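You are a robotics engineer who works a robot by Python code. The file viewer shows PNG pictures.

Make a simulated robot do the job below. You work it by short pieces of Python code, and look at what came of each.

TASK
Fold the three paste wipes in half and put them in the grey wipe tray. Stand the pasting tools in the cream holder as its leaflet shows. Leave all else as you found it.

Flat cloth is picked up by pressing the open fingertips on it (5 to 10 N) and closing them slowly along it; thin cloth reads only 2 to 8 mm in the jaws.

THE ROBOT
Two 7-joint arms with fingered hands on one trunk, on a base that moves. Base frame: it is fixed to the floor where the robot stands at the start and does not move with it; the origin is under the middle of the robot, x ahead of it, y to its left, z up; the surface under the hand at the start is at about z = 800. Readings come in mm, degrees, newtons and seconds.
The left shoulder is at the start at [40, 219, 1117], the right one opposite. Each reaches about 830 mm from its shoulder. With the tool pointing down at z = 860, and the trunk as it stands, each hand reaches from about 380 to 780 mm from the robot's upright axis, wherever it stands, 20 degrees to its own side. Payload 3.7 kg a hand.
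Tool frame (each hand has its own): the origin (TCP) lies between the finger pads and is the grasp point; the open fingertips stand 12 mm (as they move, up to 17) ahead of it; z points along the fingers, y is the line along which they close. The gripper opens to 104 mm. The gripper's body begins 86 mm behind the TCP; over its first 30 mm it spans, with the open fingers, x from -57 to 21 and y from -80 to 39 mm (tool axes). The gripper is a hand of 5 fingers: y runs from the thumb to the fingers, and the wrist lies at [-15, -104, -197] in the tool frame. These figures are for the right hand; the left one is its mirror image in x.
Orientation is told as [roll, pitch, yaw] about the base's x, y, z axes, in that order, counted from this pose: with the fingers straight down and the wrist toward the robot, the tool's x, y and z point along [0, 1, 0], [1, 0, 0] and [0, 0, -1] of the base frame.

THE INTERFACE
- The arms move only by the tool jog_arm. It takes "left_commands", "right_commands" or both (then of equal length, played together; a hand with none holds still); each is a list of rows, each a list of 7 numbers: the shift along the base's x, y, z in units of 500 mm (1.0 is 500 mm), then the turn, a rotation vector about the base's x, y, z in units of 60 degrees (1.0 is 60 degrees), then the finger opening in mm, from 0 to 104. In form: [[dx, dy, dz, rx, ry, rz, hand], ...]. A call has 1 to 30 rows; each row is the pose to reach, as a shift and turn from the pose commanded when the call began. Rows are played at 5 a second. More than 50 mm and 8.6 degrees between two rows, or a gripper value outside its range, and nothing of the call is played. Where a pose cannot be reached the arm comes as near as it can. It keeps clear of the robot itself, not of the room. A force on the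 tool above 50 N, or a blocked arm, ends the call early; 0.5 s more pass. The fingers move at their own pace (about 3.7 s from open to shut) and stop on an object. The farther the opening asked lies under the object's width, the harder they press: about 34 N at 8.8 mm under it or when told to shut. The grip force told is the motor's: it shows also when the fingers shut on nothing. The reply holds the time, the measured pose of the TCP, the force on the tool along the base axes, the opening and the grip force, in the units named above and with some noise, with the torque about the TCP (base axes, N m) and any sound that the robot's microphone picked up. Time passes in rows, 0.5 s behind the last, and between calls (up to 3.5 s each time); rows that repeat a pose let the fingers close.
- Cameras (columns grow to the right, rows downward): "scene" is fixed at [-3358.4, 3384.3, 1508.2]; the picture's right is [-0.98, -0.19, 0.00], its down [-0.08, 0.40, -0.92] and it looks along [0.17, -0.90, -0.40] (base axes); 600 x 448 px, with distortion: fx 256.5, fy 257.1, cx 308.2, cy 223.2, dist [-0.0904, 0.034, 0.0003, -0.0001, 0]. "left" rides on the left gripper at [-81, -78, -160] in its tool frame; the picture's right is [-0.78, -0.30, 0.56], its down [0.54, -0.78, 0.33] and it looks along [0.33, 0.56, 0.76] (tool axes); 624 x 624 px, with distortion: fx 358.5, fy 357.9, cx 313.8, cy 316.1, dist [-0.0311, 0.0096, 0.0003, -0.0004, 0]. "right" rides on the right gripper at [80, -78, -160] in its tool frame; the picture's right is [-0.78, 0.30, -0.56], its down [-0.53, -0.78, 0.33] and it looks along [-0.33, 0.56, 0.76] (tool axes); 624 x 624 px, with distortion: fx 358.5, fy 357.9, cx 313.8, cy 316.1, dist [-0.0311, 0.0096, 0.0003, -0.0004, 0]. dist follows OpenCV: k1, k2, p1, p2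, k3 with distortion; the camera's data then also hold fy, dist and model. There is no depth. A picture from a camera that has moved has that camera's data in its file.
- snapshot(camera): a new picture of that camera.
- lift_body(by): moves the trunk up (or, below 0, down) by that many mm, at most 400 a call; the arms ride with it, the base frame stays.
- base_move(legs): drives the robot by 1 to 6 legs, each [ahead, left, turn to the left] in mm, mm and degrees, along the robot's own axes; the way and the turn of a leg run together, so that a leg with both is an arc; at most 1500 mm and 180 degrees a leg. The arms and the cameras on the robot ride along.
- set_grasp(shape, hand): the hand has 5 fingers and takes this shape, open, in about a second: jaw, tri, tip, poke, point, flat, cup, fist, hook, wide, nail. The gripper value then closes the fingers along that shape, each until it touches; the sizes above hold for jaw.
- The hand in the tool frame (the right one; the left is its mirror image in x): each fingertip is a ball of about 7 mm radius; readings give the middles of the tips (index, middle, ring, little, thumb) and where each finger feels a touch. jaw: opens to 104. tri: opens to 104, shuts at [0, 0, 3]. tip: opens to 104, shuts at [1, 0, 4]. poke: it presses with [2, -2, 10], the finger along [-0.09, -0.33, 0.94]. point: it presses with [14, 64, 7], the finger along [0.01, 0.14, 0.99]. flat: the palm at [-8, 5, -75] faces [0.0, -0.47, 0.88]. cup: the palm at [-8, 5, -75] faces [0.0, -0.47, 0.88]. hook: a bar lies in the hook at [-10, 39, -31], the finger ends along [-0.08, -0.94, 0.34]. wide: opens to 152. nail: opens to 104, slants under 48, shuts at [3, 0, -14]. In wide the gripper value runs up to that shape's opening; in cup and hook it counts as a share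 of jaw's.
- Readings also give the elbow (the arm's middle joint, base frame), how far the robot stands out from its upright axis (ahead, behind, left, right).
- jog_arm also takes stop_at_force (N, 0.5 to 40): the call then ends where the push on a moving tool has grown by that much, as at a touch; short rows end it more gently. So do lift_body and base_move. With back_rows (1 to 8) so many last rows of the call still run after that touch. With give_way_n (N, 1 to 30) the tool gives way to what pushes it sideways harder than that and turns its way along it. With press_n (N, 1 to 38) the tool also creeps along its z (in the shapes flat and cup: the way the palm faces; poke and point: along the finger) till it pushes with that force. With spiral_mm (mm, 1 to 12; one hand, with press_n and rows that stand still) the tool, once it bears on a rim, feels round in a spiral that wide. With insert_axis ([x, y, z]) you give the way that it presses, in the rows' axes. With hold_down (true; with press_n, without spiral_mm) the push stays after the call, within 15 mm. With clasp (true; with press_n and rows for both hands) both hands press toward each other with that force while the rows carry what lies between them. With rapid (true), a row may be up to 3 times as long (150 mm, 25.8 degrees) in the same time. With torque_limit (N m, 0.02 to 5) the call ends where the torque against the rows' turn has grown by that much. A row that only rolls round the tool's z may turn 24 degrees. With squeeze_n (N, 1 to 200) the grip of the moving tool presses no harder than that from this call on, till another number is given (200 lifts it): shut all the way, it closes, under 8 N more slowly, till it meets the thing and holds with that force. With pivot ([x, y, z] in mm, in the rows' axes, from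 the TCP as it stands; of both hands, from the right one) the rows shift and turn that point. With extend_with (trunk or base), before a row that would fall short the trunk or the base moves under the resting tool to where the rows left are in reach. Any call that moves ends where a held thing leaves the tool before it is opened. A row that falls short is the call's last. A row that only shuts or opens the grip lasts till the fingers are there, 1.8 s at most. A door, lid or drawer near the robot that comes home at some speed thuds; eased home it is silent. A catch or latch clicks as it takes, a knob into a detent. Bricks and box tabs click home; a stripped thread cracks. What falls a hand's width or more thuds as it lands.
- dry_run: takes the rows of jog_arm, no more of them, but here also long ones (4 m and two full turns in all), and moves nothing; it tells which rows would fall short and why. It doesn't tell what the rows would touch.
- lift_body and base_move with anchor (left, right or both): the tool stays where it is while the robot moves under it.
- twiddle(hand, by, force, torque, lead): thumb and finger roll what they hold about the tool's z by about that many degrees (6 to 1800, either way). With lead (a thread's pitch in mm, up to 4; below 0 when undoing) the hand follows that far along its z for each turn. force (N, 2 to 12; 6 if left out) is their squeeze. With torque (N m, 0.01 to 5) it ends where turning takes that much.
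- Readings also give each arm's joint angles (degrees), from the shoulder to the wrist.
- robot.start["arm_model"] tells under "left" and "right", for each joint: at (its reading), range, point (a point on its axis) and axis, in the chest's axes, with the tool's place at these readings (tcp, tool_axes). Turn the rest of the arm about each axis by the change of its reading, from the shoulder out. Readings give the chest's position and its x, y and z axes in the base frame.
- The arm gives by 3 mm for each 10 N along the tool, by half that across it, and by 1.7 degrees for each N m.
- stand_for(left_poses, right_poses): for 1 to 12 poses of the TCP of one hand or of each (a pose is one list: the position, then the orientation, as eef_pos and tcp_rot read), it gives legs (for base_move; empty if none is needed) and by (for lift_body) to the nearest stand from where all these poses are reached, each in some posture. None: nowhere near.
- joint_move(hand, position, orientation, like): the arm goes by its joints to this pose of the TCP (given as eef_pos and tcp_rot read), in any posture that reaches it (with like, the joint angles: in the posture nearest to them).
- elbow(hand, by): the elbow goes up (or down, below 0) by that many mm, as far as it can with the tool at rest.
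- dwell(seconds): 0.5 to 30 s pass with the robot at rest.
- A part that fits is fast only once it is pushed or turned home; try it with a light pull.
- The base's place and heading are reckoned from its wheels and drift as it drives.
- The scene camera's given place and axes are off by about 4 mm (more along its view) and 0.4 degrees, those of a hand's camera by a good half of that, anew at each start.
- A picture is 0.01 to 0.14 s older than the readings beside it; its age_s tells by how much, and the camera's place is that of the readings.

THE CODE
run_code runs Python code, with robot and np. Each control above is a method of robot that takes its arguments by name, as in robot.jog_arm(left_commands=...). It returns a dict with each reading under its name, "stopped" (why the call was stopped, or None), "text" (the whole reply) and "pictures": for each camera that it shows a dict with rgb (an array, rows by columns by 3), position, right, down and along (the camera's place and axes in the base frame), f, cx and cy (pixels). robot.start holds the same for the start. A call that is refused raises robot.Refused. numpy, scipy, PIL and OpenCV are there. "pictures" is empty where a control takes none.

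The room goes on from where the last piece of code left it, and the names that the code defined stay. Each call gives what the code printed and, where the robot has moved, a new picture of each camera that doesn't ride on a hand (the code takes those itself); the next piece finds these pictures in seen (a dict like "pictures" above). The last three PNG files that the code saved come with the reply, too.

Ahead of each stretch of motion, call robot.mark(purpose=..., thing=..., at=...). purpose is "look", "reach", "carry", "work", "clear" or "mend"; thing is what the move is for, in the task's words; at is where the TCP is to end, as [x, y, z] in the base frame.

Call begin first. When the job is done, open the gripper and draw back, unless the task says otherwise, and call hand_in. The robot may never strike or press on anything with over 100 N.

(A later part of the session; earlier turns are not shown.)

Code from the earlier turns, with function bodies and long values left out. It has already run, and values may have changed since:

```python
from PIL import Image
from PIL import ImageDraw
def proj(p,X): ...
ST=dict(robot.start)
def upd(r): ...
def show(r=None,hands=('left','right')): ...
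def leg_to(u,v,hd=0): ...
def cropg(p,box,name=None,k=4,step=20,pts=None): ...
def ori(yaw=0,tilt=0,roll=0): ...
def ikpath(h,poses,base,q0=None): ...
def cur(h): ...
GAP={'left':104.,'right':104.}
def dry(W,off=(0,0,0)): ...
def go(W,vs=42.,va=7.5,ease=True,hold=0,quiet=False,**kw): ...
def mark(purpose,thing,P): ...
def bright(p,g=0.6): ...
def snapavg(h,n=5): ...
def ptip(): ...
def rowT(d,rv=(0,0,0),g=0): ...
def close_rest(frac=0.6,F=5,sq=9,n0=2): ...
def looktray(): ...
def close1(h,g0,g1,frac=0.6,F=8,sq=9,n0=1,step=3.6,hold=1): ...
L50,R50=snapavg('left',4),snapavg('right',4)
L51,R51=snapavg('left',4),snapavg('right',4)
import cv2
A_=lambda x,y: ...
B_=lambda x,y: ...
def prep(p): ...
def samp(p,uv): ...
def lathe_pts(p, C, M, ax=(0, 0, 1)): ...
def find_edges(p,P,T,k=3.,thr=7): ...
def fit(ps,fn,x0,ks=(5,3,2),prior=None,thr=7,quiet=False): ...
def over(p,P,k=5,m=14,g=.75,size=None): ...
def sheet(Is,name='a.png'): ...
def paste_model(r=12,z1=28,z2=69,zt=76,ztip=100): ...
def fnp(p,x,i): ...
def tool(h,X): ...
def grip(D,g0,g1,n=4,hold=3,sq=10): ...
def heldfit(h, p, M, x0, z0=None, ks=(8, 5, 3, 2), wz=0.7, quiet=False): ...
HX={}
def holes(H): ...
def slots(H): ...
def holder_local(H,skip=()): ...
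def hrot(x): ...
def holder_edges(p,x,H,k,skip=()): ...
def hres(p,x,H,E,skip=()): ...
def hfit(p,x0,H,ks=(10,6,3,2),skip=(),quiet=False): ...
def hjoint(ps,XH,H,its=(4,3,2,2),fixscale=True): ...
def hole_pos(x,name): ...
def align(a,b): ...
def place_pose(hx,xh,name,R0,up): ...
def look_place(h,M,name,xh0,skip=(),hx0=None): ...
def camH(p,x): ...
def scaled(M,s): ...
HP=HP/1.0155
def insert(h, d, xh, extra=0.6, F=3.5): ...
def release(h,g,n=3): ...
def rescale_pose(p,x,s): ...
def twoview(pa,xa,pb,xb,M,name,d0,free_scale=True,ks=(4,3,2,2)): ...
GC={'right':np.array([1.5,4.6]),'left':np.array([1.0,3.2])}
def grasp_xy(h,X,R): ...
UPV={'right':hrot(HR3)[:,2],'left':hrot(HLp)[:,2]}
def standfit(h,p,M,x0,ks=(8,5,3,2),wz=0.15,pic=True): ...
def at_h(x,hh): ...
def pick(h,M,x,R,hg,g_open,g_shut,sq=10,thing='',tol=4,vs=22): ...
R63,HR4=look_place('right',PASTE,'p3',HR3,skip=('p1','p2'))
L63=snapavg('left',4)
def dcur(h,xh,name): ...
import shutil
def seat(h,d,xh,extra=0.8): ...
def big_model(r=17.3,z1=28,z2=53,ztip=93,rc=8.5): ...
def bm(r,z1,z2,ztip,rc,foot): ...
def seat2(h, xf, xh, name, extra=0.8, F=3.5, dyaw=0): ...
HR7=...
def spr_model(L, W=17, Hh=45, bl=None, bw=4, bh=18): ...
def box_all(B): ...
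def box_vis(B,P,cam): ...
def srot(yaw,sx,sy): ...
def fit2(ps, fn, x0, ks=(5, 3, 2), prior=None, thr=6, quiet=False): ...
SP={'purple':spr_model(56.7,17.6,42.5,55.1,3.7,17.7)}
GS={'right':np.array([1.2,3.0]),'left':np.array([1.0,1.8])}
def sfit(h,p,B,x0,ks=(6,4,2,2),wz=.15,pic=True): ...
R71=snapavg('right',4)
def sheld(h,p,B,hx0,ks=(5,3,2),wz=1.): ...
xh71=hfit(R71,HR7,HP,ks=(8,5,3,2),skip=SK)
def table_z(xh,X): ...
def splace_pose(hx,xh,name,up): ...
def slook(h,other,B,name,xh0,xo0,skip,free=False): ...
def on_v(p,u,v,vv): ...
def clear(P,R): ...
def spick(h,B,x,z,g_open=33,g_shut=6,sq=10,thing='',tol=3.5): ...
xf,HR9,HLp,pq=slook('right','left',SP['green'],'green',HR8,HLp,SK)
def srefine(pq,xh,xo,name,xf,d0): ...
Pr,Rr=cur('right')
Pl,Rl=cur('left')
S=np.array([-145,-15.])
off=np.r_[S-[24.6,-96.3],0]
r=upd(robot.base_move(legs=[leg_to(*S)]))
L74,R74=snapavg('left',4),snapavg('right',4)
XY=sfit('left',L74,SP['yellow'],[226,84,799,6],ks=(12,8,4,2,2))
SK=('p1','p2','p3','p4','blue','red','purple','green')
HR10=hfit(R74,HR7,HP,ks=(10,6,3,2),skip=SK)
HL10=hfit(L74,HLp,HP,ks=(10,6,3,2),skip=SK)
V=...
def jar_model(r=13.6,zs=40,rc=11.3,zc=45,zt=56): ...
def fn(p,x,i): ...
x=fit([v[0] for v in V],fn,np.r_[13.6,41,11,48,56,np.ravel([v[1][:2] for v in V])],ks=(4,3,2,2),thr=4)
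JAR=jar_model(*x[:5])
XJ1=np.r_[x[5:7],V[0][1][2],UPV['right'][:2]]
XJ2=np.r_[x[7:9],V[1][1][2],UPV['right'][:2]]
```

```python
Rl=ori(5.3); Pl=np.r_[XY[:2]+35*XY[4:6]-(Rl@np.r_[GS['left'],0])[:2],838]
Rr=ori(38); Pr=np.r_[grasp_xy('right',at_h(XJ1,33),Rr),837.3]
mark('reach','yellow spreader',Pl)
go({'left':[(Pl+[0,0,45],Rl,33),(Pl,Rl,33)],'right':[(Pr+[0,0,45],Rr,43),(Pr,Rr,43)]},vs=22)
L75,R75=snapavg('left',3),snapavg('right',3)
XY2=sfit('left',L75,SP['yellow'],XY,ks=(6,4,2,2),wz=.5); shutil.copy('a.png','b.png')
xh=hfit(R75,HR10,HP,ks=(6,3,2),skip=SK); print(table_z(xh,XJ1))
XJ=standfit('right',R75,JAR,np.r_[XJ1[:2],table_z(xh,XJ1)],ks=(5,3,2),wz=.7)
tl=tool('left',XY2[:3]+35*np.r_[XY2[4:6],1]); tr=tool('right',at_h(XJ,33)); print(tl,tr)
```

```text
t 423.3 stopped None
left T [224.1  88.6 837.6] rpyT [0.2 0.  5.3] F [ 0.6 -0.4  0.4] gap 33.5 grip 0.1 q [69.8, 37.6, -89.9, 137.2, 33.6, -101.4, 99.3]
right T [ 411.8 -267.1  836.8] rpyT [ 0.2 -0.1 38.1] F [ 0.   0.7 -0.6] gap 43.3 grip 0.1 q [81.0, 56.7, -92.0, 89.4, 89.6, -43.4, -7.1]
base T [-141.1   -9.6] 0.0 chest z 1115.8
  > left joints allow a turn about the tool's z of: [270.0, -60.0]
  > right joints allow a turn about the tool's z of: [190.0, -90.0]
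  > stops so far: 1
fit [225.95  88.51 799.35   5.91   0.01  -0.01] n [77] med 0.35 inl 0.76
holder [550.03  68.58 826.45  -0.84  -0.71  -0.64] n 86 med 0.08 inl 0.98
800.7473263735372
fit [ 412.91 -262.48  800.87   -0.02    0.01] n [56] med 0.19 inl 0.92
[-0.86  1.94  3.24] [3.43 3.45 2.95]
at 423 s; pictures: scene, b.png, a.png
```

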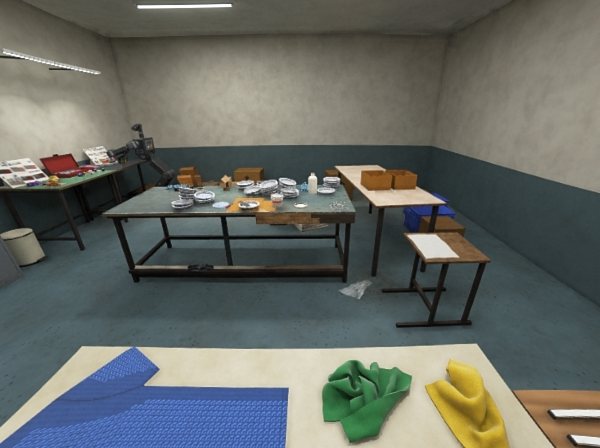

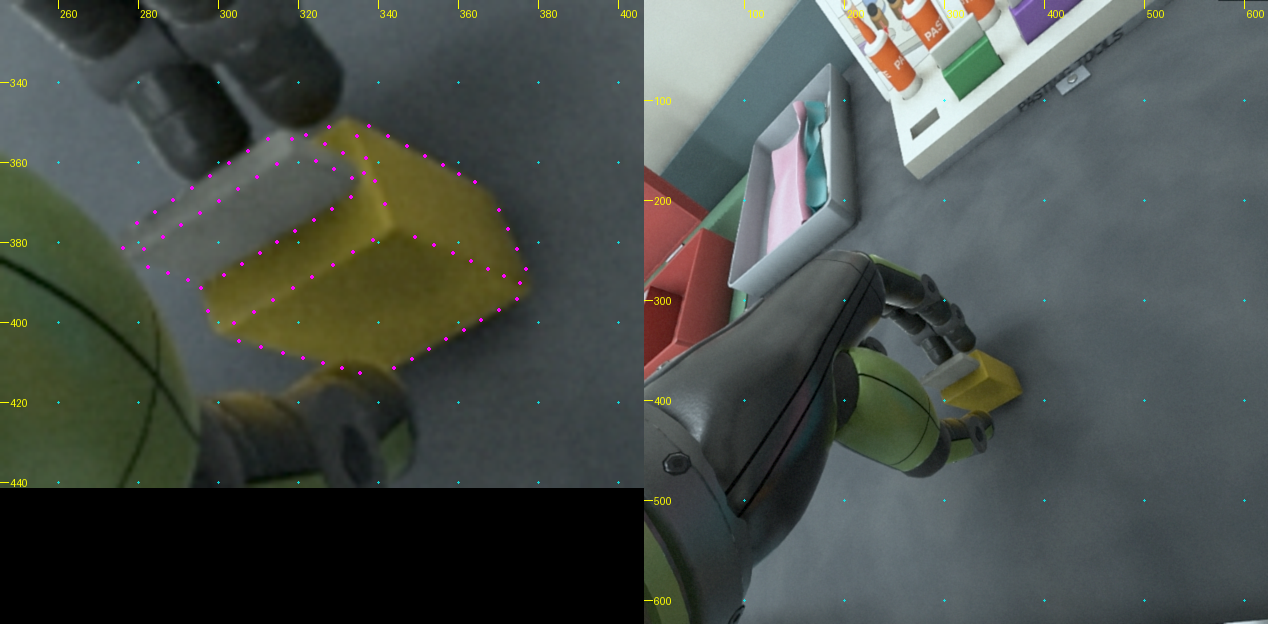

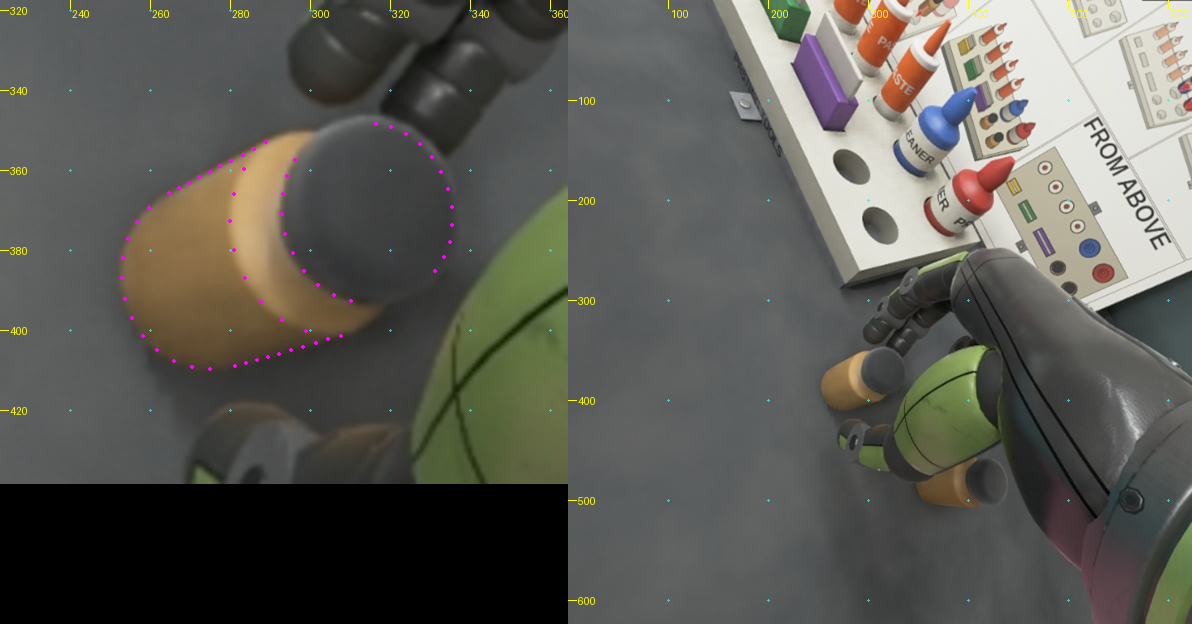

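```python
cmd={}
for h,e,g0,g1 in(('left',np.r_[tl[:2]-[1.4,1.8],0],33,6),('right',np.r_[tr[:2]-GC['right'],0],43,15)):
    d=cur(h)[1]@e; rows=[rowT(d,g=float(g)) for g in np.linspace(g0,g1,7)[1:]]; cmd[h+'_commands']=rows+[rows[-1]]*2; GAP[h]=g1
r=upd(robot.jog_arm(**cmd,squeeze_n=10)); show(r)
pl,pr=snapavg('left',3),snapavg('right',3)
HX['left'],a_=sheld('left',pl,SP['yellow'],np.r_[tool('left',XY2[:3]),0,0,0])
hx=np.r_[tool('right',XJ[:3]),0,0]; HX['right'],b_=heldfit('right',pr,JAR,hx,hx[2],ks=(4,3,2))
sheet([over(pl,a_,size=700,m=35),over(pr,b_,size=700,m=35)],'a.png')
```

```text
t 426.4 stopped None
left T [224.7  86.2 838. ] rpyT [ 0.2 -0.1  5.3] F [ 0.4 -0.5  1. ] gap 17.6 grip 10.1 q [69.8, 37.1, -89.8, 136.9, 33.6, -101.6, 99.4]
right T [ 409.6 -265.9  836.3] rpyT [ 0.2 -0.1 38.1] F [ 0.3  0.3 -0.7] gap 23.8 grip 9.9 q [81.0, 57.0, -92.1, 90.1, 89.1, -43.3, -6.5]
base T [-141.2   -9.6] 0.0 chest z 1115.8
  > left_touch: [[-8.3, 11.2, 3.5], [9.2, 11.3, 2.0], -, -, [0.6, -7.3, 1.9]]
  > right_touch: [[5.4, 13.9, 3.3], [-6.6, 13.8, 3.1], -, -, [-0.2, -12.0, 1.7]]
  > left joints allow a turn about the tool's z of: [270.0, -60.0]
  > right joints allow a turn about the tool's z of: [190.0, -100.0]
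  > stops so far: 1
fit [ 3.01  1.8  38.6   0.61  1.74  0.41] n [72] med 0.34 inl 0.71
fit [-0.74  3.95 35.36  0.02 -0.03] n [51] med 0.21 inl 0.77
at 426 s; pictures: scene, a.png
```

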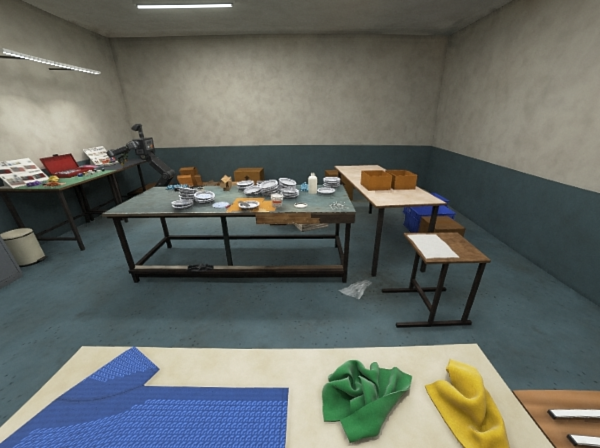

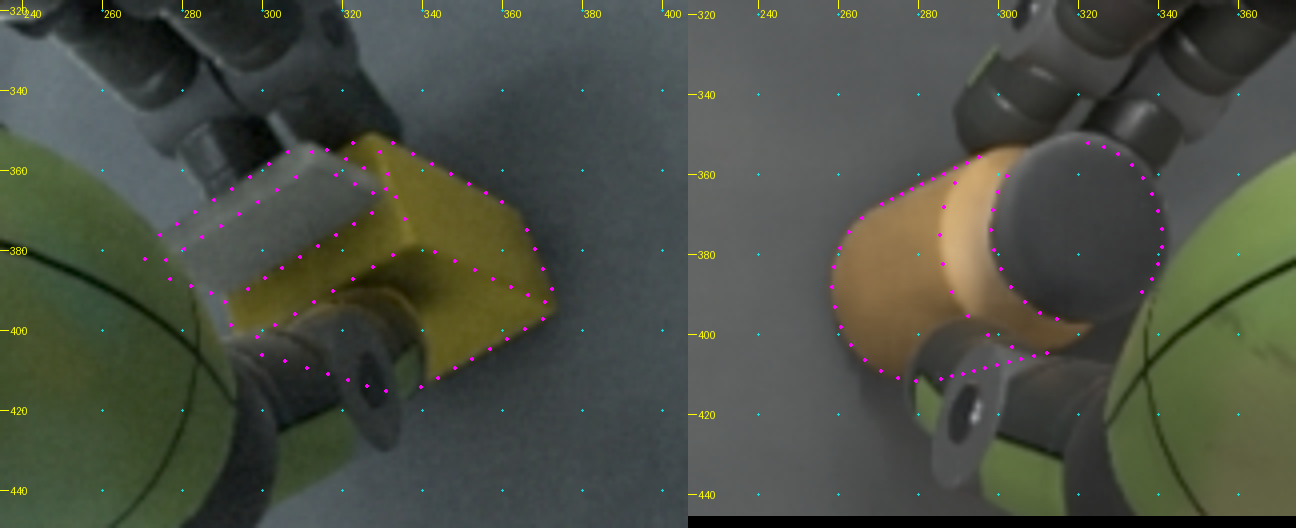

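```python
P0,R0=cur('left'); Q0,S0=cur('right'); P,R=splace_pose(HX['left'],HL10,'yellow',11)
mark('carry','yellow spreader',P-[0,0,30])
go({'left':[(P0+[3,0,32],R0,6),((320,82,905),ori(3),6),(P+[-25,1,24],R,6),(P,R,6)],
    'right':[(Q0+[0,0,32],S0,15),(Q0+[8,25,60],S0,15),((430,-205,905),S0,15),((432,-200,905),S0,15)]},vs=34)
xf,HL11,HR11,pq=slook('left','right',SP['yellow'],'yellow',HL10,HR10,SK)
xg=srefine(pq,HL11,HR11,'yellow',xf,[29,17.2,43.7,27.2,3.8,16.5])
```

```text
t 429.9 stopped None
left T [470.5  68.  876.7] rpyT [ 0.  -1.1 -0.9] F [ 0.4 -0.6 -0.1] gap 17.2 grip 9.6 q [78.9, 24.8, -81.1, 83.8, 46.6, -72.8, 61.2]
right T [ 431.6 -201.4  904.5] rpyT [-0.1  0.  38. ] F [-0.4  0.2 -0.1] gap 23.8 grip 10.5 q [89.4, 48.4, -91.4, 89.6, 86.9, -51.1, 4.2]
base T [-141.2   -9.6] 0.0 chest z 1115.8
  > left_touch: [[-7.9, 10.0, 3.8], [8.9, 10.9, 3.8], -, -, [-0.4, -6.7, 1.4]]
  > right_touch: [[5.8, 13.9, 4.4], [-7.1, 14.4, 2.7], -, -, [-1.3, -11.6, 2.7]]
  > left joints allow a turn about the tool's z of: [100.0, -90.0]
  > right joints allow a turn about the tool's z of: [170.0, -80.0]
  > stops so far: 1
holder [543.82  70.48 825.88  -1.05   0.28   0.27] n 37 med 0.1 inl 0.98
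holder [551.89  68.18 828.06  -0.97  -0.91  -0.51] n 90 med 0.08 inl 0.98
predicted [-2.76  1.23 11.91] [0.34 0.36 0.57]
fit [-2.49  1.71 11.06  0.13  1.12 -0.02  1.  ] n [71, 69] med 0.33 inl 0.76
fit [-2.35  1.61 10.7   0.1   1.23 -0.29 28.72 17.33 43.76 27.13  3.97 16.42] n [72, 70] med 0.24 inl 0.83
at 430 s; pictures: scene, a.png
```

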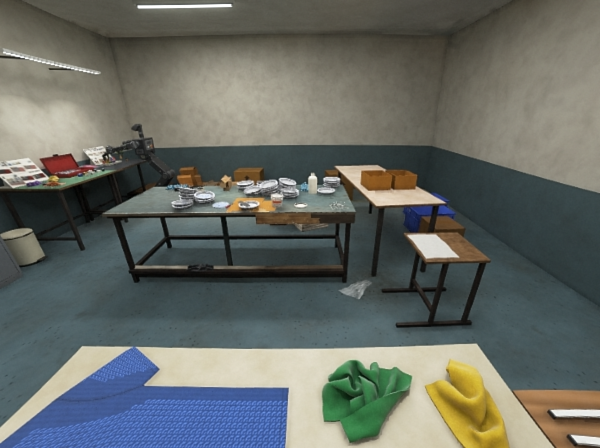

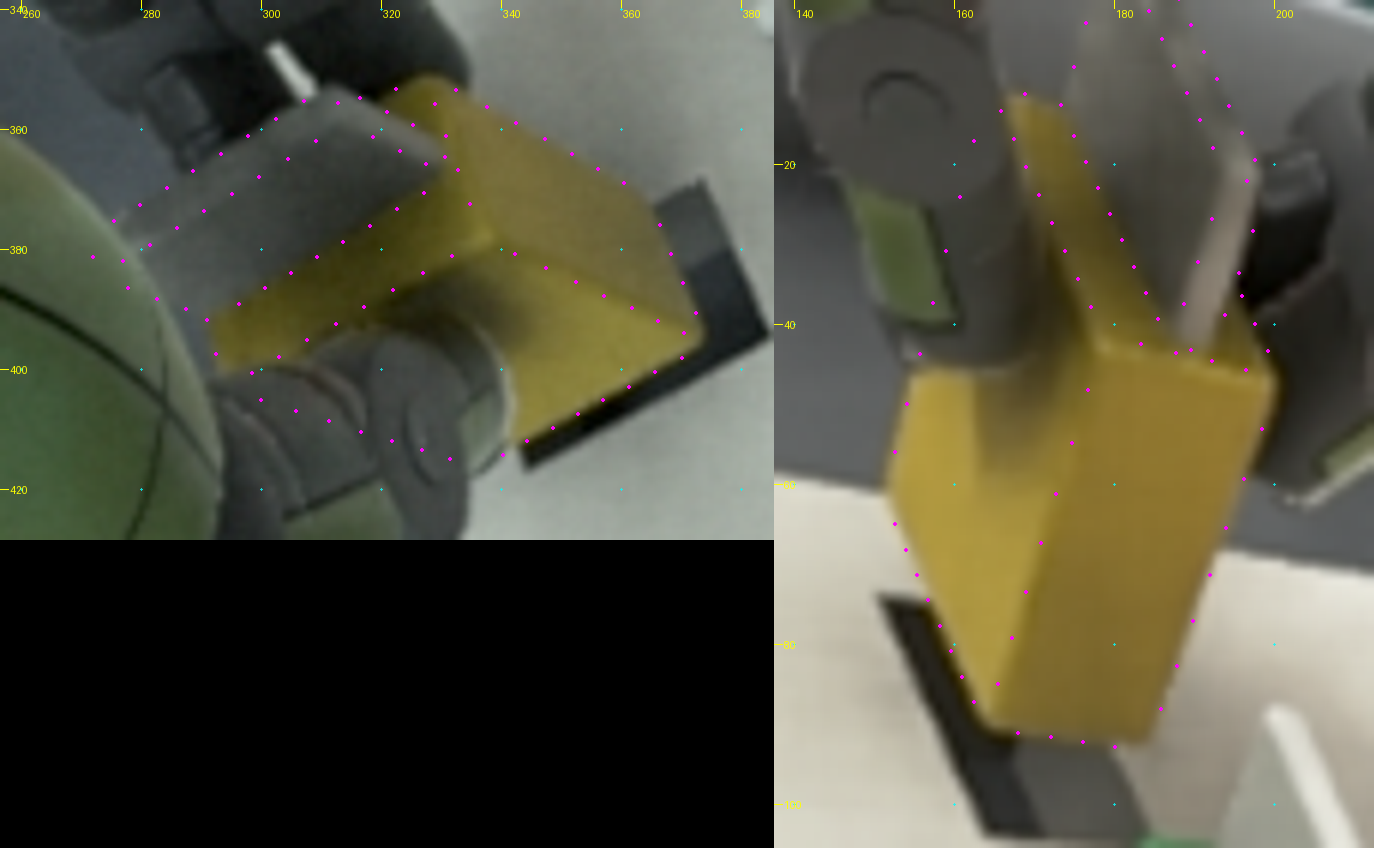

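```python
ok=seat2('left',(-2.4,1.6,10.9,0.019,-0.002),HL11,'yellow',dyaw=0.1)
I0=cropg(bright(snapavg('left',3),.75),(250,310,410,450),None,k=4)
# side view of the right index finger from L63 (gap 21), in the tool's y-z plane at x=+9
xl=hfit(L63,HLp,HP,ks=(3,2),skip=('p1','p2'),quiet=True); pc=camH(L63,xl)
Pt=hrot(HR4).T@(np.array([541.5,-21.7,904.1])-HR4[:3]); Rt=hrot(HR4).T@ori(14.2); s=4
ys=np.arange(-80,80,1/s); zs=np.arange(-120,30,1/s); Z,Y=np.meshgrid(zs,ys,indexing='ij')
uv=proj(pc,np.stack([np.full(Y.size,9+1.2),Y.ravel()+1.9,Z.ravel()],1)@Rt.T+Pt).reshape(*Y.shape,2).astype(np.float32)
I=Image.fromarray(cv2.remap(bright(L63,.6)['rgb'],uv[...,0],uv[...,1],cv2.INTER_CUBIC)); d=ImageDraw.Draw(I,'RGBA')
for y in range(-80,80,10): d.line([((y+80)*s,0),((y+80)*s,600)],fill=(0,255,255,70)); d.text(((y+80)*s+2,2),str(y),fill=(255,255,0))
for z in range(-120,30,10): d.line([(0,(z+120)*s),(640,(z+120)*s)],fill=(0,255,255,70)); d.text((2,(z+120)*s),str(z),fill=(255,255,0))
sheet([I0,I],'a.png')
```

```text
t 432.7 stopped None
left T [472.5  66.6 846.2] rpyT [ 0.  -2.1 -0.4] F [ 0.4 -0.7  1.6] gap 17.2 grip 10.1 q [75.6, 24.2, -82.1, 82.8, 42.4, -70.0, 63.3]
base T [-141.2   -9.6] 0.0 chest z 1115.8
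  > left_touch: [[-7.4, 11.0, 3.3], [8.9, 10.6, 3.2], -, -, [-0.1, -7.2, 0.9]]
  > right_touch: [[6.4, 13.4, 3.2], [-6.6, 14.5, 2.8], -, -, [0.0, -11.7, 2.2]]
  > left joints allow a turn about the tool's z of: [100.0, -90.0]
  > stops so far: 1
depth 19.6
at 433 s; pictures: scene, a.png
```

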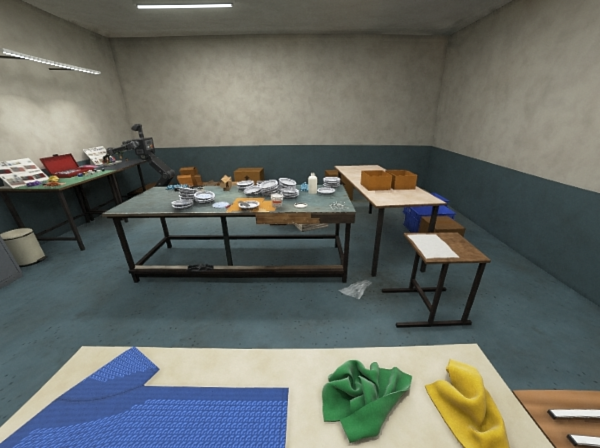

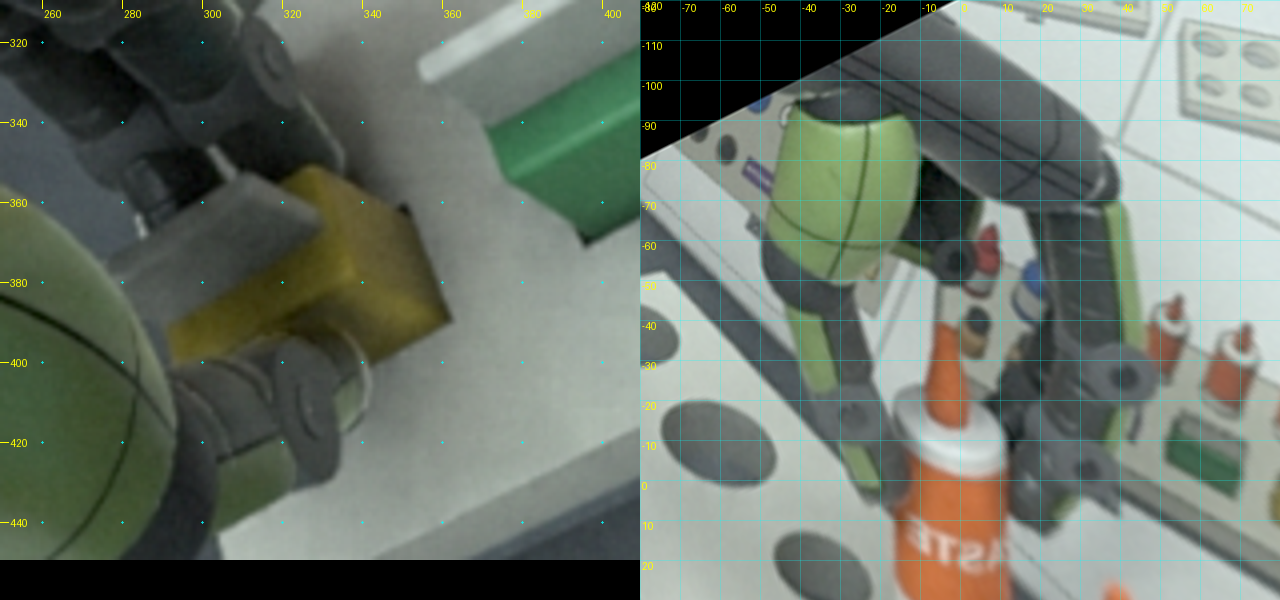

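```python
def hand_balls(gap,shift=0):
    d=(gap-21)/2; out=[]
    def seg(pts):
        for (a,ra),(b,rb) in zip(pts[:-1],pts[1:]):
            for t in np.linspace(0,1,5): out.append(np.r_[np.array(a)*(1-t)+np.array(b)*t,ra*(1-t)+rb*t])
    seg([((9,18+d,4),7),((10,29+d,-4),8.5),((11,40+d*.8,-26),9),((13,28,-75),11)])
    seg([((-9,18+d,4),7),((-9,31+d,-3),8.5),((-9,45+d*.8,-24),9),((-8,31,-73),11)])
    seg([((0,-16-d,2),7.5),((0,-28-d,-17),9),((2,-38-d*.6,-50),13),((4,-30,-80),20)])
    o=np.array(out); o[:,1]+=shift; return o
def lathe_d(X,c,prof):
    r=np.hypot(X[:,0]-c[0],X[:,1]-c[1]); z=X[:,2]; pr=np.array(prof,float)
    pp=np.concatenate([np.linspace(a,b,12) for a,b in zip(pr[:-1],pr[1:])]); return np.sqrt((r[:,None]-pp[:,0])**2+(z[:,None]-pp[:,1])**2).min(1)
PB=[(18,0),(18,57),(9.5,68),(9.5,77),(3.5,90),(0,90)]; PP=[(12.5,0),(12.5,75),(5,76),(2,98)]; PJ=[(14,0),(14,37),(11,42),(11,52),(0,52)]
def clr(name,yaw,hg,gap,other=None,shift=0):
    H=holes(HP); R=ori(yaw); b=hand_balls(gap,shift); X=(b[:,:3]-[0,2.5,0])@R.T+[H[name][0],H[name][1],hg]
    D={k:(lathe_d(X,H[k],p)-b[:,3]).min() for k,p in(('blue',PB),('red',PB),('p4',PP))}
    if other: D[other]=(lathe_d(X,H[other],PJ)-b[:,3]).min()
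    c=hole_pos(np.zeros(6),'purple')*[1,1,0]
    D['purple']=min((np.linalg.norm(np.maximum(np.maximum(lo+c-X,X-hi-c),0),axis=1)-b[:,3]).min() for lo,hi in SP['purple'])
    k=min(D,key=D.get); return '%s %.1f'%(k,D[k])
for yaw in range(-70,71,10): print(yaw,'| j1',clr('j1',yaw,36,24),'/',clr('j1',yaw,36,33,shift=-1.5),'| j2',clr('j2',yaw,36,24,'j1'),'/',clr('j2',yaw,36,33,'j1',-1.5),'| j1 by cap',clr('j1',yaw,50,28,'j2'),'| j2 by cap',clr('j2',yaw,50,28,'j1'))
```

```text
-70 | j1 purple -1.3 / purple -5.4 | j2 j1 1.1 / j1 -2.0 | j1 by cap j2 -4.3 | j2 by cap j1 5.6
-60 | j1 purple 1.8 / purple 0.0 | j2 j1 5.9 / j1 4.3 | j1 by cap j2 -1.6 | j2 by cap j1 9.2
-50 | j1 purple 6.0 / purple 5.6 | j2 j1 11.3 / j1 10.1 | j1 by cap j2 2.9 | j2 by cap j1 13.6
-40 | j1 purple 10.4 / purple 10.8 | j2 red 9.1 / red 8.4 | j1 by cap j2 8.3 | j2 by cap red 12.2
-30 | j1 blue 7.8 / blue 6.9 | j2 red 4.6 / red 3.4 | j1 by cap blue 11.2 | j2 by cap red 8.7
-20 | j1 blue 4.0 / blue 2.6 | j2 red 2.3 / red 0.6 | j1 by cap blue 8.3 | j2 by cap red 7.0
-10 | j1 blue 2.5 / blue 0.7 | j2 red 2.5 / red 0.7 | j1 by cap blue 7.2 | j2 by cap red 7.3
0 | j1 blue 3.0 / blue 1.4 | j2 red -0.5 / red -2.3 | j1 by cap blue 8.3 | j2 by cap red 5.6
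10 | j1 blue -1.2 / blue -3.0 | j2 red -2.7 / red -4.5 | j1 by cap blue 5.1 | j2 by cap red 3.4
20 | j1 blue -2.3 / blue -4.0 | j2 red -1.6 / red -3.1 | j1 by cap blue 3.9 | j2 by cap red 4.1
30 | j1 blue -0.0 / blue -1.4 | j2 red 2.7 / red 1.7 | j1 by cap blue 5.2 | j2 by cap red 6.9
40 | j1 purple 0.2 / purple 0.8 | j2 j1 4.8 / j1 4.6 | j1 by cap purple 4.3 | j2 by cap j1 7.4
50 | j1 purple -4.4 / purple -4.7 | j2 j1 0.7 / j1 -0.3 | j1 by cap purple 1.7 | j2 by cap j1 2.6
60 | j1 purple -6.1 / purple -8.5 | j2 j1 -3.9 / j1 -5.1 | j1 by cap purple -3.8 | j2 by cap j1 -1.0
70 | j1 purple -8.8 / purple -8.6 | j2 j1 -6.6 / j1 -8.7 | j1 by cap purple -8.6 | j2 by cap j1 -2.7
at 433 s; pictures: none, as the robot has not moved
```

```python
S_=(-141,-9.6,0,1115.8)
q=ikpath('right',[((460,-150,905),ori(0)),((478,-126,875),ori(-36)),((478,-126,845),ori(-36)),((470,-200,910),ori(-25)),((442,-342,837),ori(-15)),((478,-173,845),ori(-46))],S_)
dry({'right':[((460,-150,905),ori(0),15),((478,-126,875),ori(-36),15),((478,-126,845),ori(-36),15),((470,-200,910),ori(-25),15),((442,-342,837),ori(-15),15),((478,-173,880),ori(-46),15),((478,-173,845),ori(-46),15)]})
```

```text
right [ 460 -150  905] err 0.0 [ 90.  35. -92.  89.  58. -68.  62.] elbow [ 169. -391. 1114.]
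right [ 478 -126  875] err 0.0 [ 87.  18. -94.  74.  52. -87.  95.] elbow [ 204. -307. 1101.]
right [ 478 -126  845] err 0.0 [ 84.  17. -95.  72.  50. -84.  96.] elbow [ 204. -304. 1085.]
right [ 470 -200  910] err 0.0 [ 91.  34. -93.  85.  54. -80.  81.] elbow [ 172. -387. 1119.]
right [ 442 -342  837] err 0.0 [ 84.  56. -96.  90.  53. -58.  63.] elbow [  91. -478. 1094.]
right [ 478 -173  845] err 0.0 [ 85.  21. -95.  72.  51. -88. 101.] elbow [ 199. -322. 1087.]
every row is in reach
right fingertips at the last pose, as now bent (base frame): [[521.0, -86.0, 842.0], [512.0, -101.0, 842.0], [484.0, -100.0, 910.0], [475.0, -109.0, 916.0], [487.0, -72.0, 843.0]]
at 433 s; pictures: scene
```

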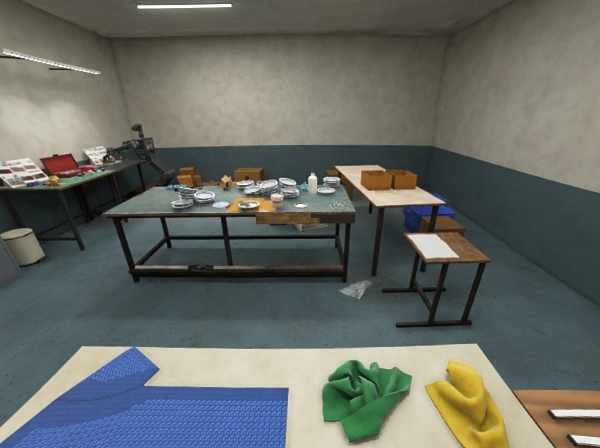

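```python
Pl,Rl=cur('left'); Q0,S0=cur('right'); mark('clear','yellow spreader',(350,150,928)); release('left',28)
P,R=place_pose(HX['right'],HR11,'j1',ori(-36),11); P=P+[-2,2,1.5]
go({'left':[(Pl+[-2,0,40],Rl,29),(Pl+[-30,14,70],ori(-8),32),((350,150,928),ori(-40),34)],
    'right':[(Q0,S0,15),(Q0+[3,8,2],ori(28),15),((452,-160,912),ori(-12),15)]},vs=30,quiet=True)
mark('carry','brown jar',P-[0,0,31])
go({'right':[(P+[-5,-5,22],ori(-33),15),(P,R,15)]},vs=22)
R76,HR12=look_place('right',JAR,'j1',HR11,skip=SK+('yellow',)); shutil.copy('a.png','b.png')
SK=SK+('yellow',)
L76=snapavg('left',4); HL12=hfit(L76,HL10,HP,ks=(8,5,3,2),skip=SK)
x=twoview(R76,HR12,L76,HL12,JAR,'j1',dcur('right',HR12,'j1'),ks=(3,2,1.5))
```

```text
t 438.6 stopped None
right T [ 475.3 -122.3  876.4] rpyT [  1.7   0.5 -35.9] F [ 0.1  0.6 -0.4] gap 22.6 grip 10.2 q [88.8, 18.9, -95.7, 76.2, 53.6, -85.5, 97.4]
base T [-141.2   -9.7] 0.0 chest z 1114.7
  > right_touch: [[6.7, 14.0, 4.1], [-6.2, 13.5, 3.3], -, -, [-0.4, -12.6, 2.0]]
  > right joints allow a turn about the tool's z of: [60.0, -130.0]
  > stops so far: 1
holder [550.22  70.16 830.01  -0.8   -0.13  -0.43] n 40 med 0.1 inl 1.0
fit [ 1.88  1.19 30.73  0.03 -0.03] n [58] med 0.42 inl 0.66
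base - hole [-1.79  4.09 14.47] lean deg [-0.92  0.41]
holder [545.54  66.33 825.8   -1.05  -0.28   0.19] n 82 med 0.09 inl 0.99
fit [-1.    1.37  9.22 -0.02  0.01  1.03] n [56, 49] med 0.45 inl 0.67
scale 1.0288
at 439 s; pictures: scene, b.png, a.png
```

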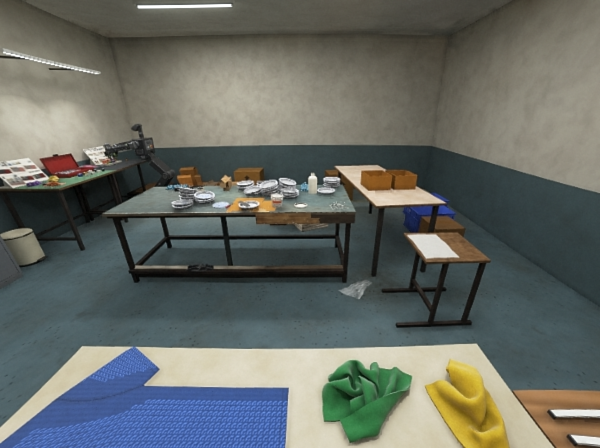

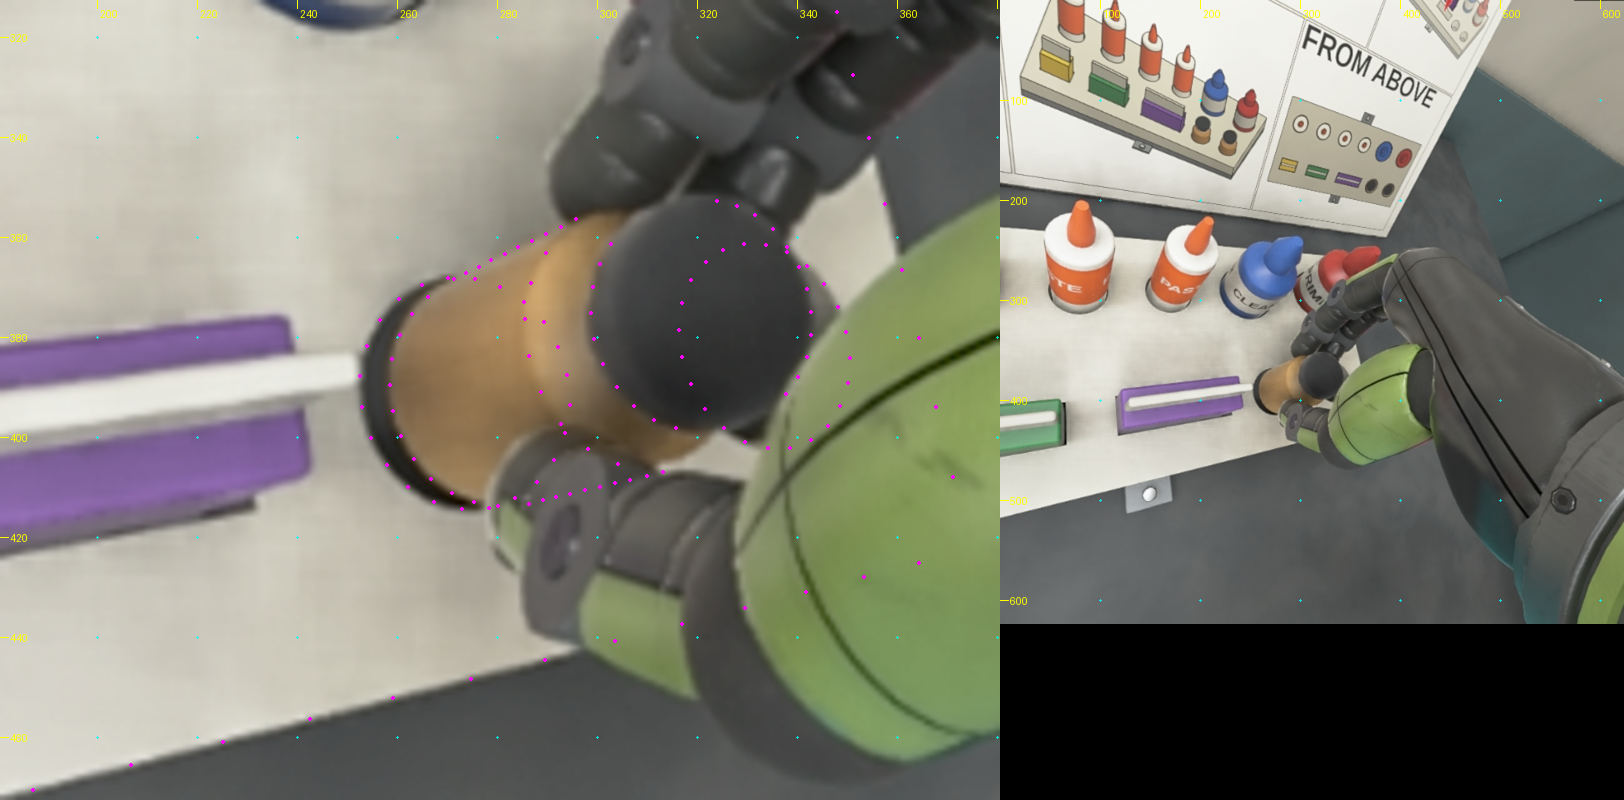

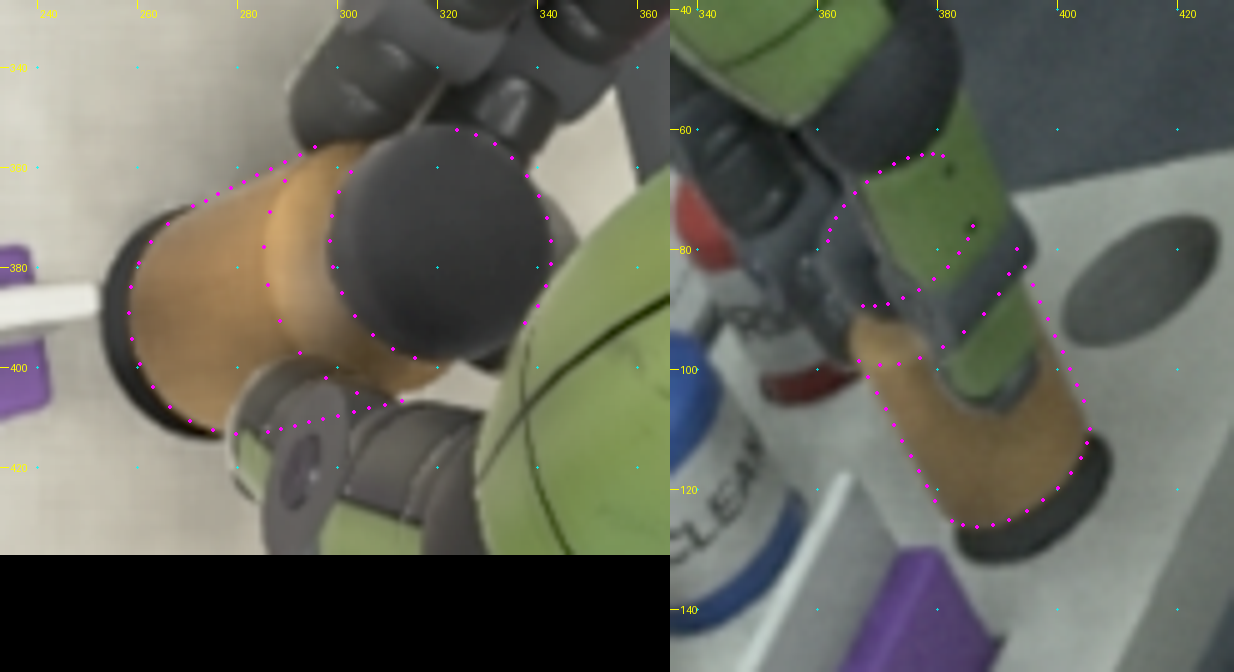

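```python
ok=seat2('right',(-1.1,1.3,9.5,-0.017,0.008),HR12,'j1',extra=0.6)
sheet([cropg(bright(snapavg('right',3),.75),(200,270,400,450),None,k=4),cropg(bright(snapavg('left',3),.75),(310,20,490,200),None,k=4)],'a.png')
```

```text
t 441.6 stopped stopped in row 11 (right hand): the force on the tool changed by as much as was asked; the commanded pose now lies on the row's line, as far along as the tool got
right T [ 477.4 -123.8  848.2] rpyT [  1.4   1.6 -35.9] F [-0.2  0.6  0.4] gap 21.8 grip 9.7 q [86.5, 18.1, -97.3, 73.4, 53.4, -82.5, 97.4]
base T [-141.2   -9.6] 0.0 chest z 1115.6
  > right_touch: [[6.1, 14.0, 4.2], [-7.4, 14.4, 4.4], -, -, [-0.5, -11.6, 2.7]]
  > right joints allow a turn about the tool's z of: [50.0, -130.0]
  > stops so far: 1
  > stopped in row 11 (right hand): the force on the tool changed by as much as was asked; the commanded pose now lies on the row's line, as far along as the tool got
depth 18.7
at 442 s; pictures: scene, a.png
```

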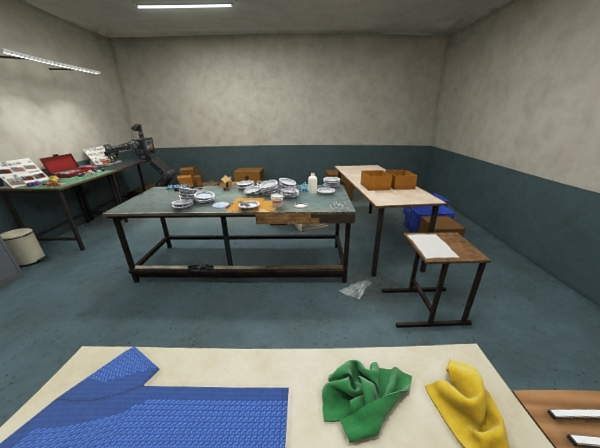

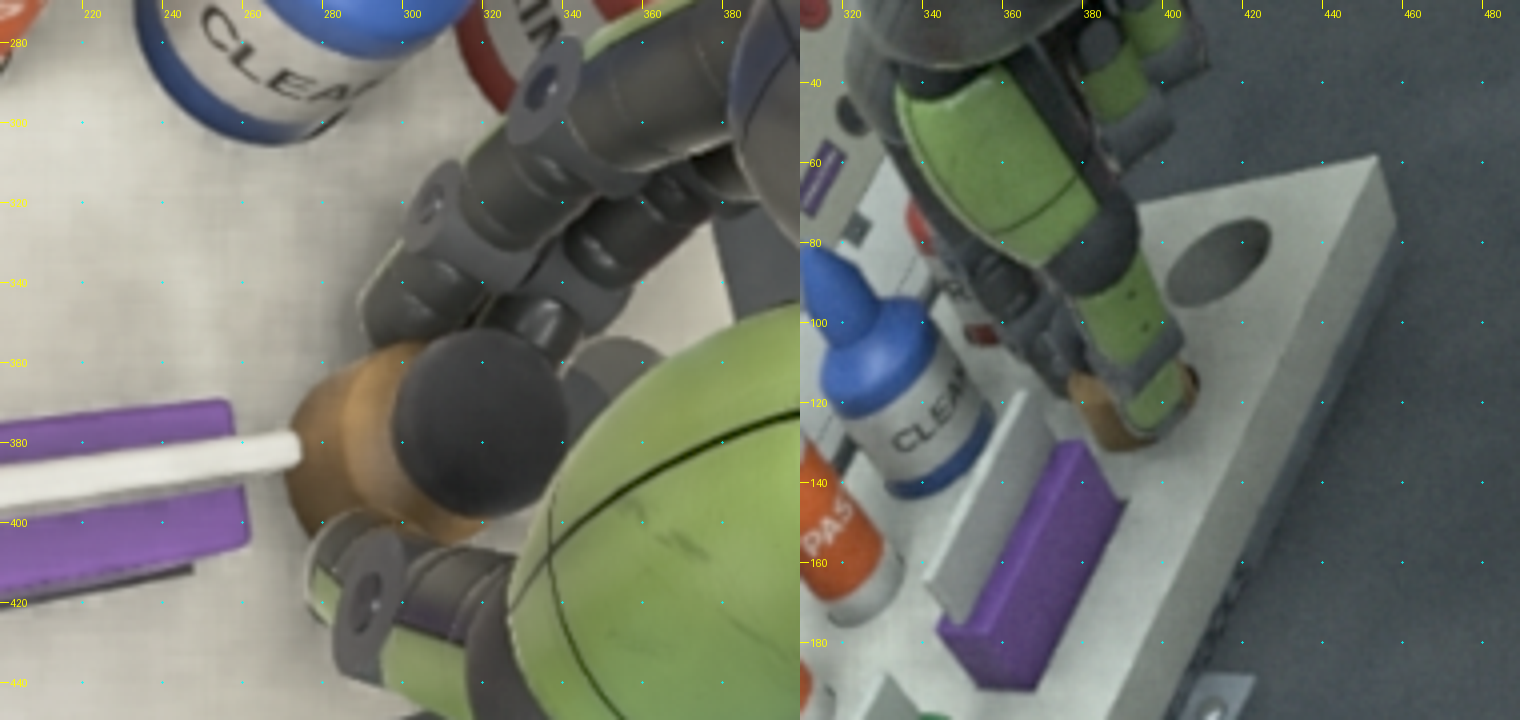

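```python
Pr,Rr=cur('right'); mark('clear','brown jar',Pr+[-4,-4,45])
def release2(h,g,sh=1.2,n=3):
    g0=ST[h+'_finger_gap']; y=cur(h)[1][:,1]; rows=[rowT(-y*sh*(i+1)/n,g=float(x)) for i,x in enumerate(np.linspace(g0+4,g,n))]
    r=upd(robot.jog_arm(**{h+'_commands':rows})); GAP[h]=g; return r
release2('right',35); print(ST['right_finger_gap'],ST.get('right_ft_force'))
Pr,Rr=cur('right'); R=ori(-25); xy=grasp_xy('right',at_h(XJ2,33)+[-2,1,0],R)
mark('reach','brown jar',np.r_[xy,836])
go({'right':[(Pr+[0,0,26],Rr,36),(Pr+[-8,-18,52],ori(-35),38),((446,-290,908),ori(-28),44),(np.r_[xy,886],R,44)]},vs=32)
R77=snapavg('right',4); XJ=standfit('right',R77,JAR,np.r_[XJ2[:2]+[-2,1],801],ks=(6,4,2,2),wz=.5)
```

```text
35.1 [0.1, 0.3, -0.2]
t 446.7 stopped None
right T [ 437.9 -341.7  885.8] rpyT [ -0.3   0.8 -26.3] F [-0.1  0.5 -0.5] gap 43.3 grip 0.0 q [91.5, 54.1, -97.1, 92.9, 55.8, -70.8, 72.8]
base T [-141.2   -9.6] 0.0 chest z 1112.8
  > right joints allow a turn about the tool's z of: [110.0, -120.0]
  > stops so far: 1
fit [ 446.59 -343.55  801.74   -0.01    0.01] n [62] med 0.12 inl 1.0
at 447 s; pictures: scene, a.png
```

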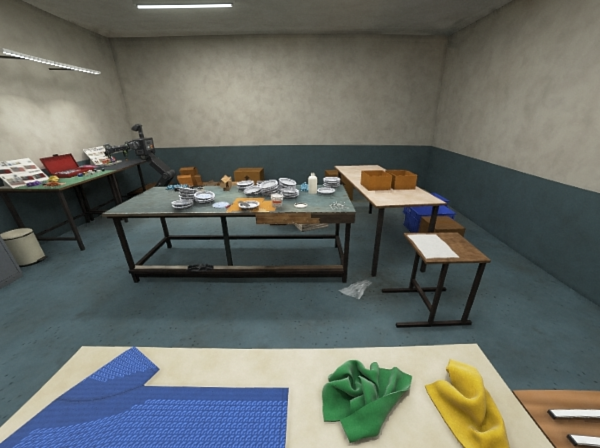

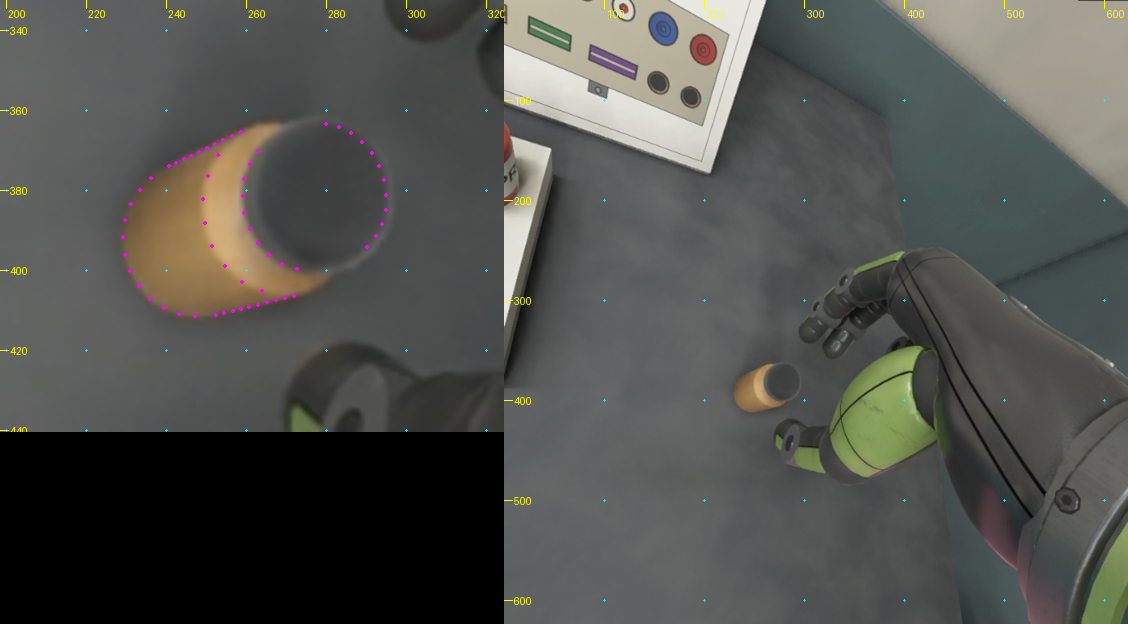

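```python
XJb,hx=pick('right',JAR,XJ,ori(-26),35.5,43,15,thing='brown jar')
if hx is not None:
    p=snapavg('right',3); HX['right'],pts=heldfit('right',p,JAR,hx,hx[2],ks=(4,3,2),wz=3); hx_keep=HX['right'].copy()
    P0,R0=cur('right'); P,R=place_pose(HX['right'],HR12,'j2',ori(-46),11)
    mark('carry','brown jar',P-[0,0,31])
    go({'right':[(P0+[0,0,34],R0,15),(P0+[10,60,62],ori(-36),15),(P+[-5,-25,18],R,15),(P,R,15)]},vs=30)
    SK=SK+('j1',)
    R78=snapavg('right',4); HR13=hfit(R78,HR12,HP,ks=(5,3,2),skip=SK)
    L78=snapavg('left',4); HL13=hfit(L78,HL12,HP,ks=(3,2),skip=SK)
    d0=dcur('right',HR13,'j2'); print('predicted',d0)
    x=twoview(R78,HR13,L78,HL13,JAR,'j2',d0,ks=(3,2,1.5))
    cropg(bright(R78,.75),(150,240,450,520),'b.png',k=3,pts=holder_local(HP,SK)[0]@hrot(HR13).T+HR13[:3])
```

```text
fit [ 445.68 -342.7   801.74   -0.01    0.01] n [60] med 0.19 inl 0.89
in tool [1.34 3.31 2.86] err [ 0.14 -1.09  0.  ]
t 450.1 stopped None
right T [ 441.7 -341.4  837.2] rpyT [  0.    0.1 -25.9] F [ 0.2  0.3 -0.3] gap 24.6 grip 9.7 q [86.5, 52.9, -99.6, 90.9, 50.9, -64.7, 76.6]
base T [-141.2   -9.6] 0.0 chest z 1115.0
  > right_touch: [[6.2, 13.7, 4.0], [-6.9, 14.2, 3.5], -, -, [-0.7, -11.0, 1.9]]
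  > right joints allow a turn about the tool's z of: [100.0, -120.0]
  > stops so far: 1
right [[7.7, 18.6, 4.2], [-9.3, 18.6, 3.4], [-0.2, -18.0, 2.3]]
fit [-0.39  3.61 35.45  0.03 -0.01] n [50] med 0.23 inl 0.78
t 452.4 stopped None
right T [ 474.9 -170.7  877.4] rpyT [  0.7   0.4 -45.7] F [-0.3  0.1 -0.4] gap 24.2 grip 10.4 q [88.7, 22.2, -95.1, 75.5, 54.0, -90.1, 101.2]
base T [-141.2   -9.6] 0.0 chest z 1114.0
  > right_touch: [[5.9, 13.7, 4.3], [-7.8, 13.3, 3.7], -, -, [0.1, -12.9, 1.9]]
  > right joints allow a turn about the tool's z of: [50.0, -140.0]
  > stops so far: 1
holder [550.03  69.94 828.08  -0.8   -0.    -0.6 ] n 37 med 0.07 inl 0.98
holder [544.37  68.2  826.96  -1.06  -0.02   0.19] n 54 med 0.07 inl 1.0
predicted [-1.22 -0.22 11.3 ]
fit [-1.26  0.06 11.4   0.01  0.01  1.01] n [52, 52] med 0.42 inl 0.62
scale 1.0127
at 452 s; pictures: scene, a.png, b.png
```

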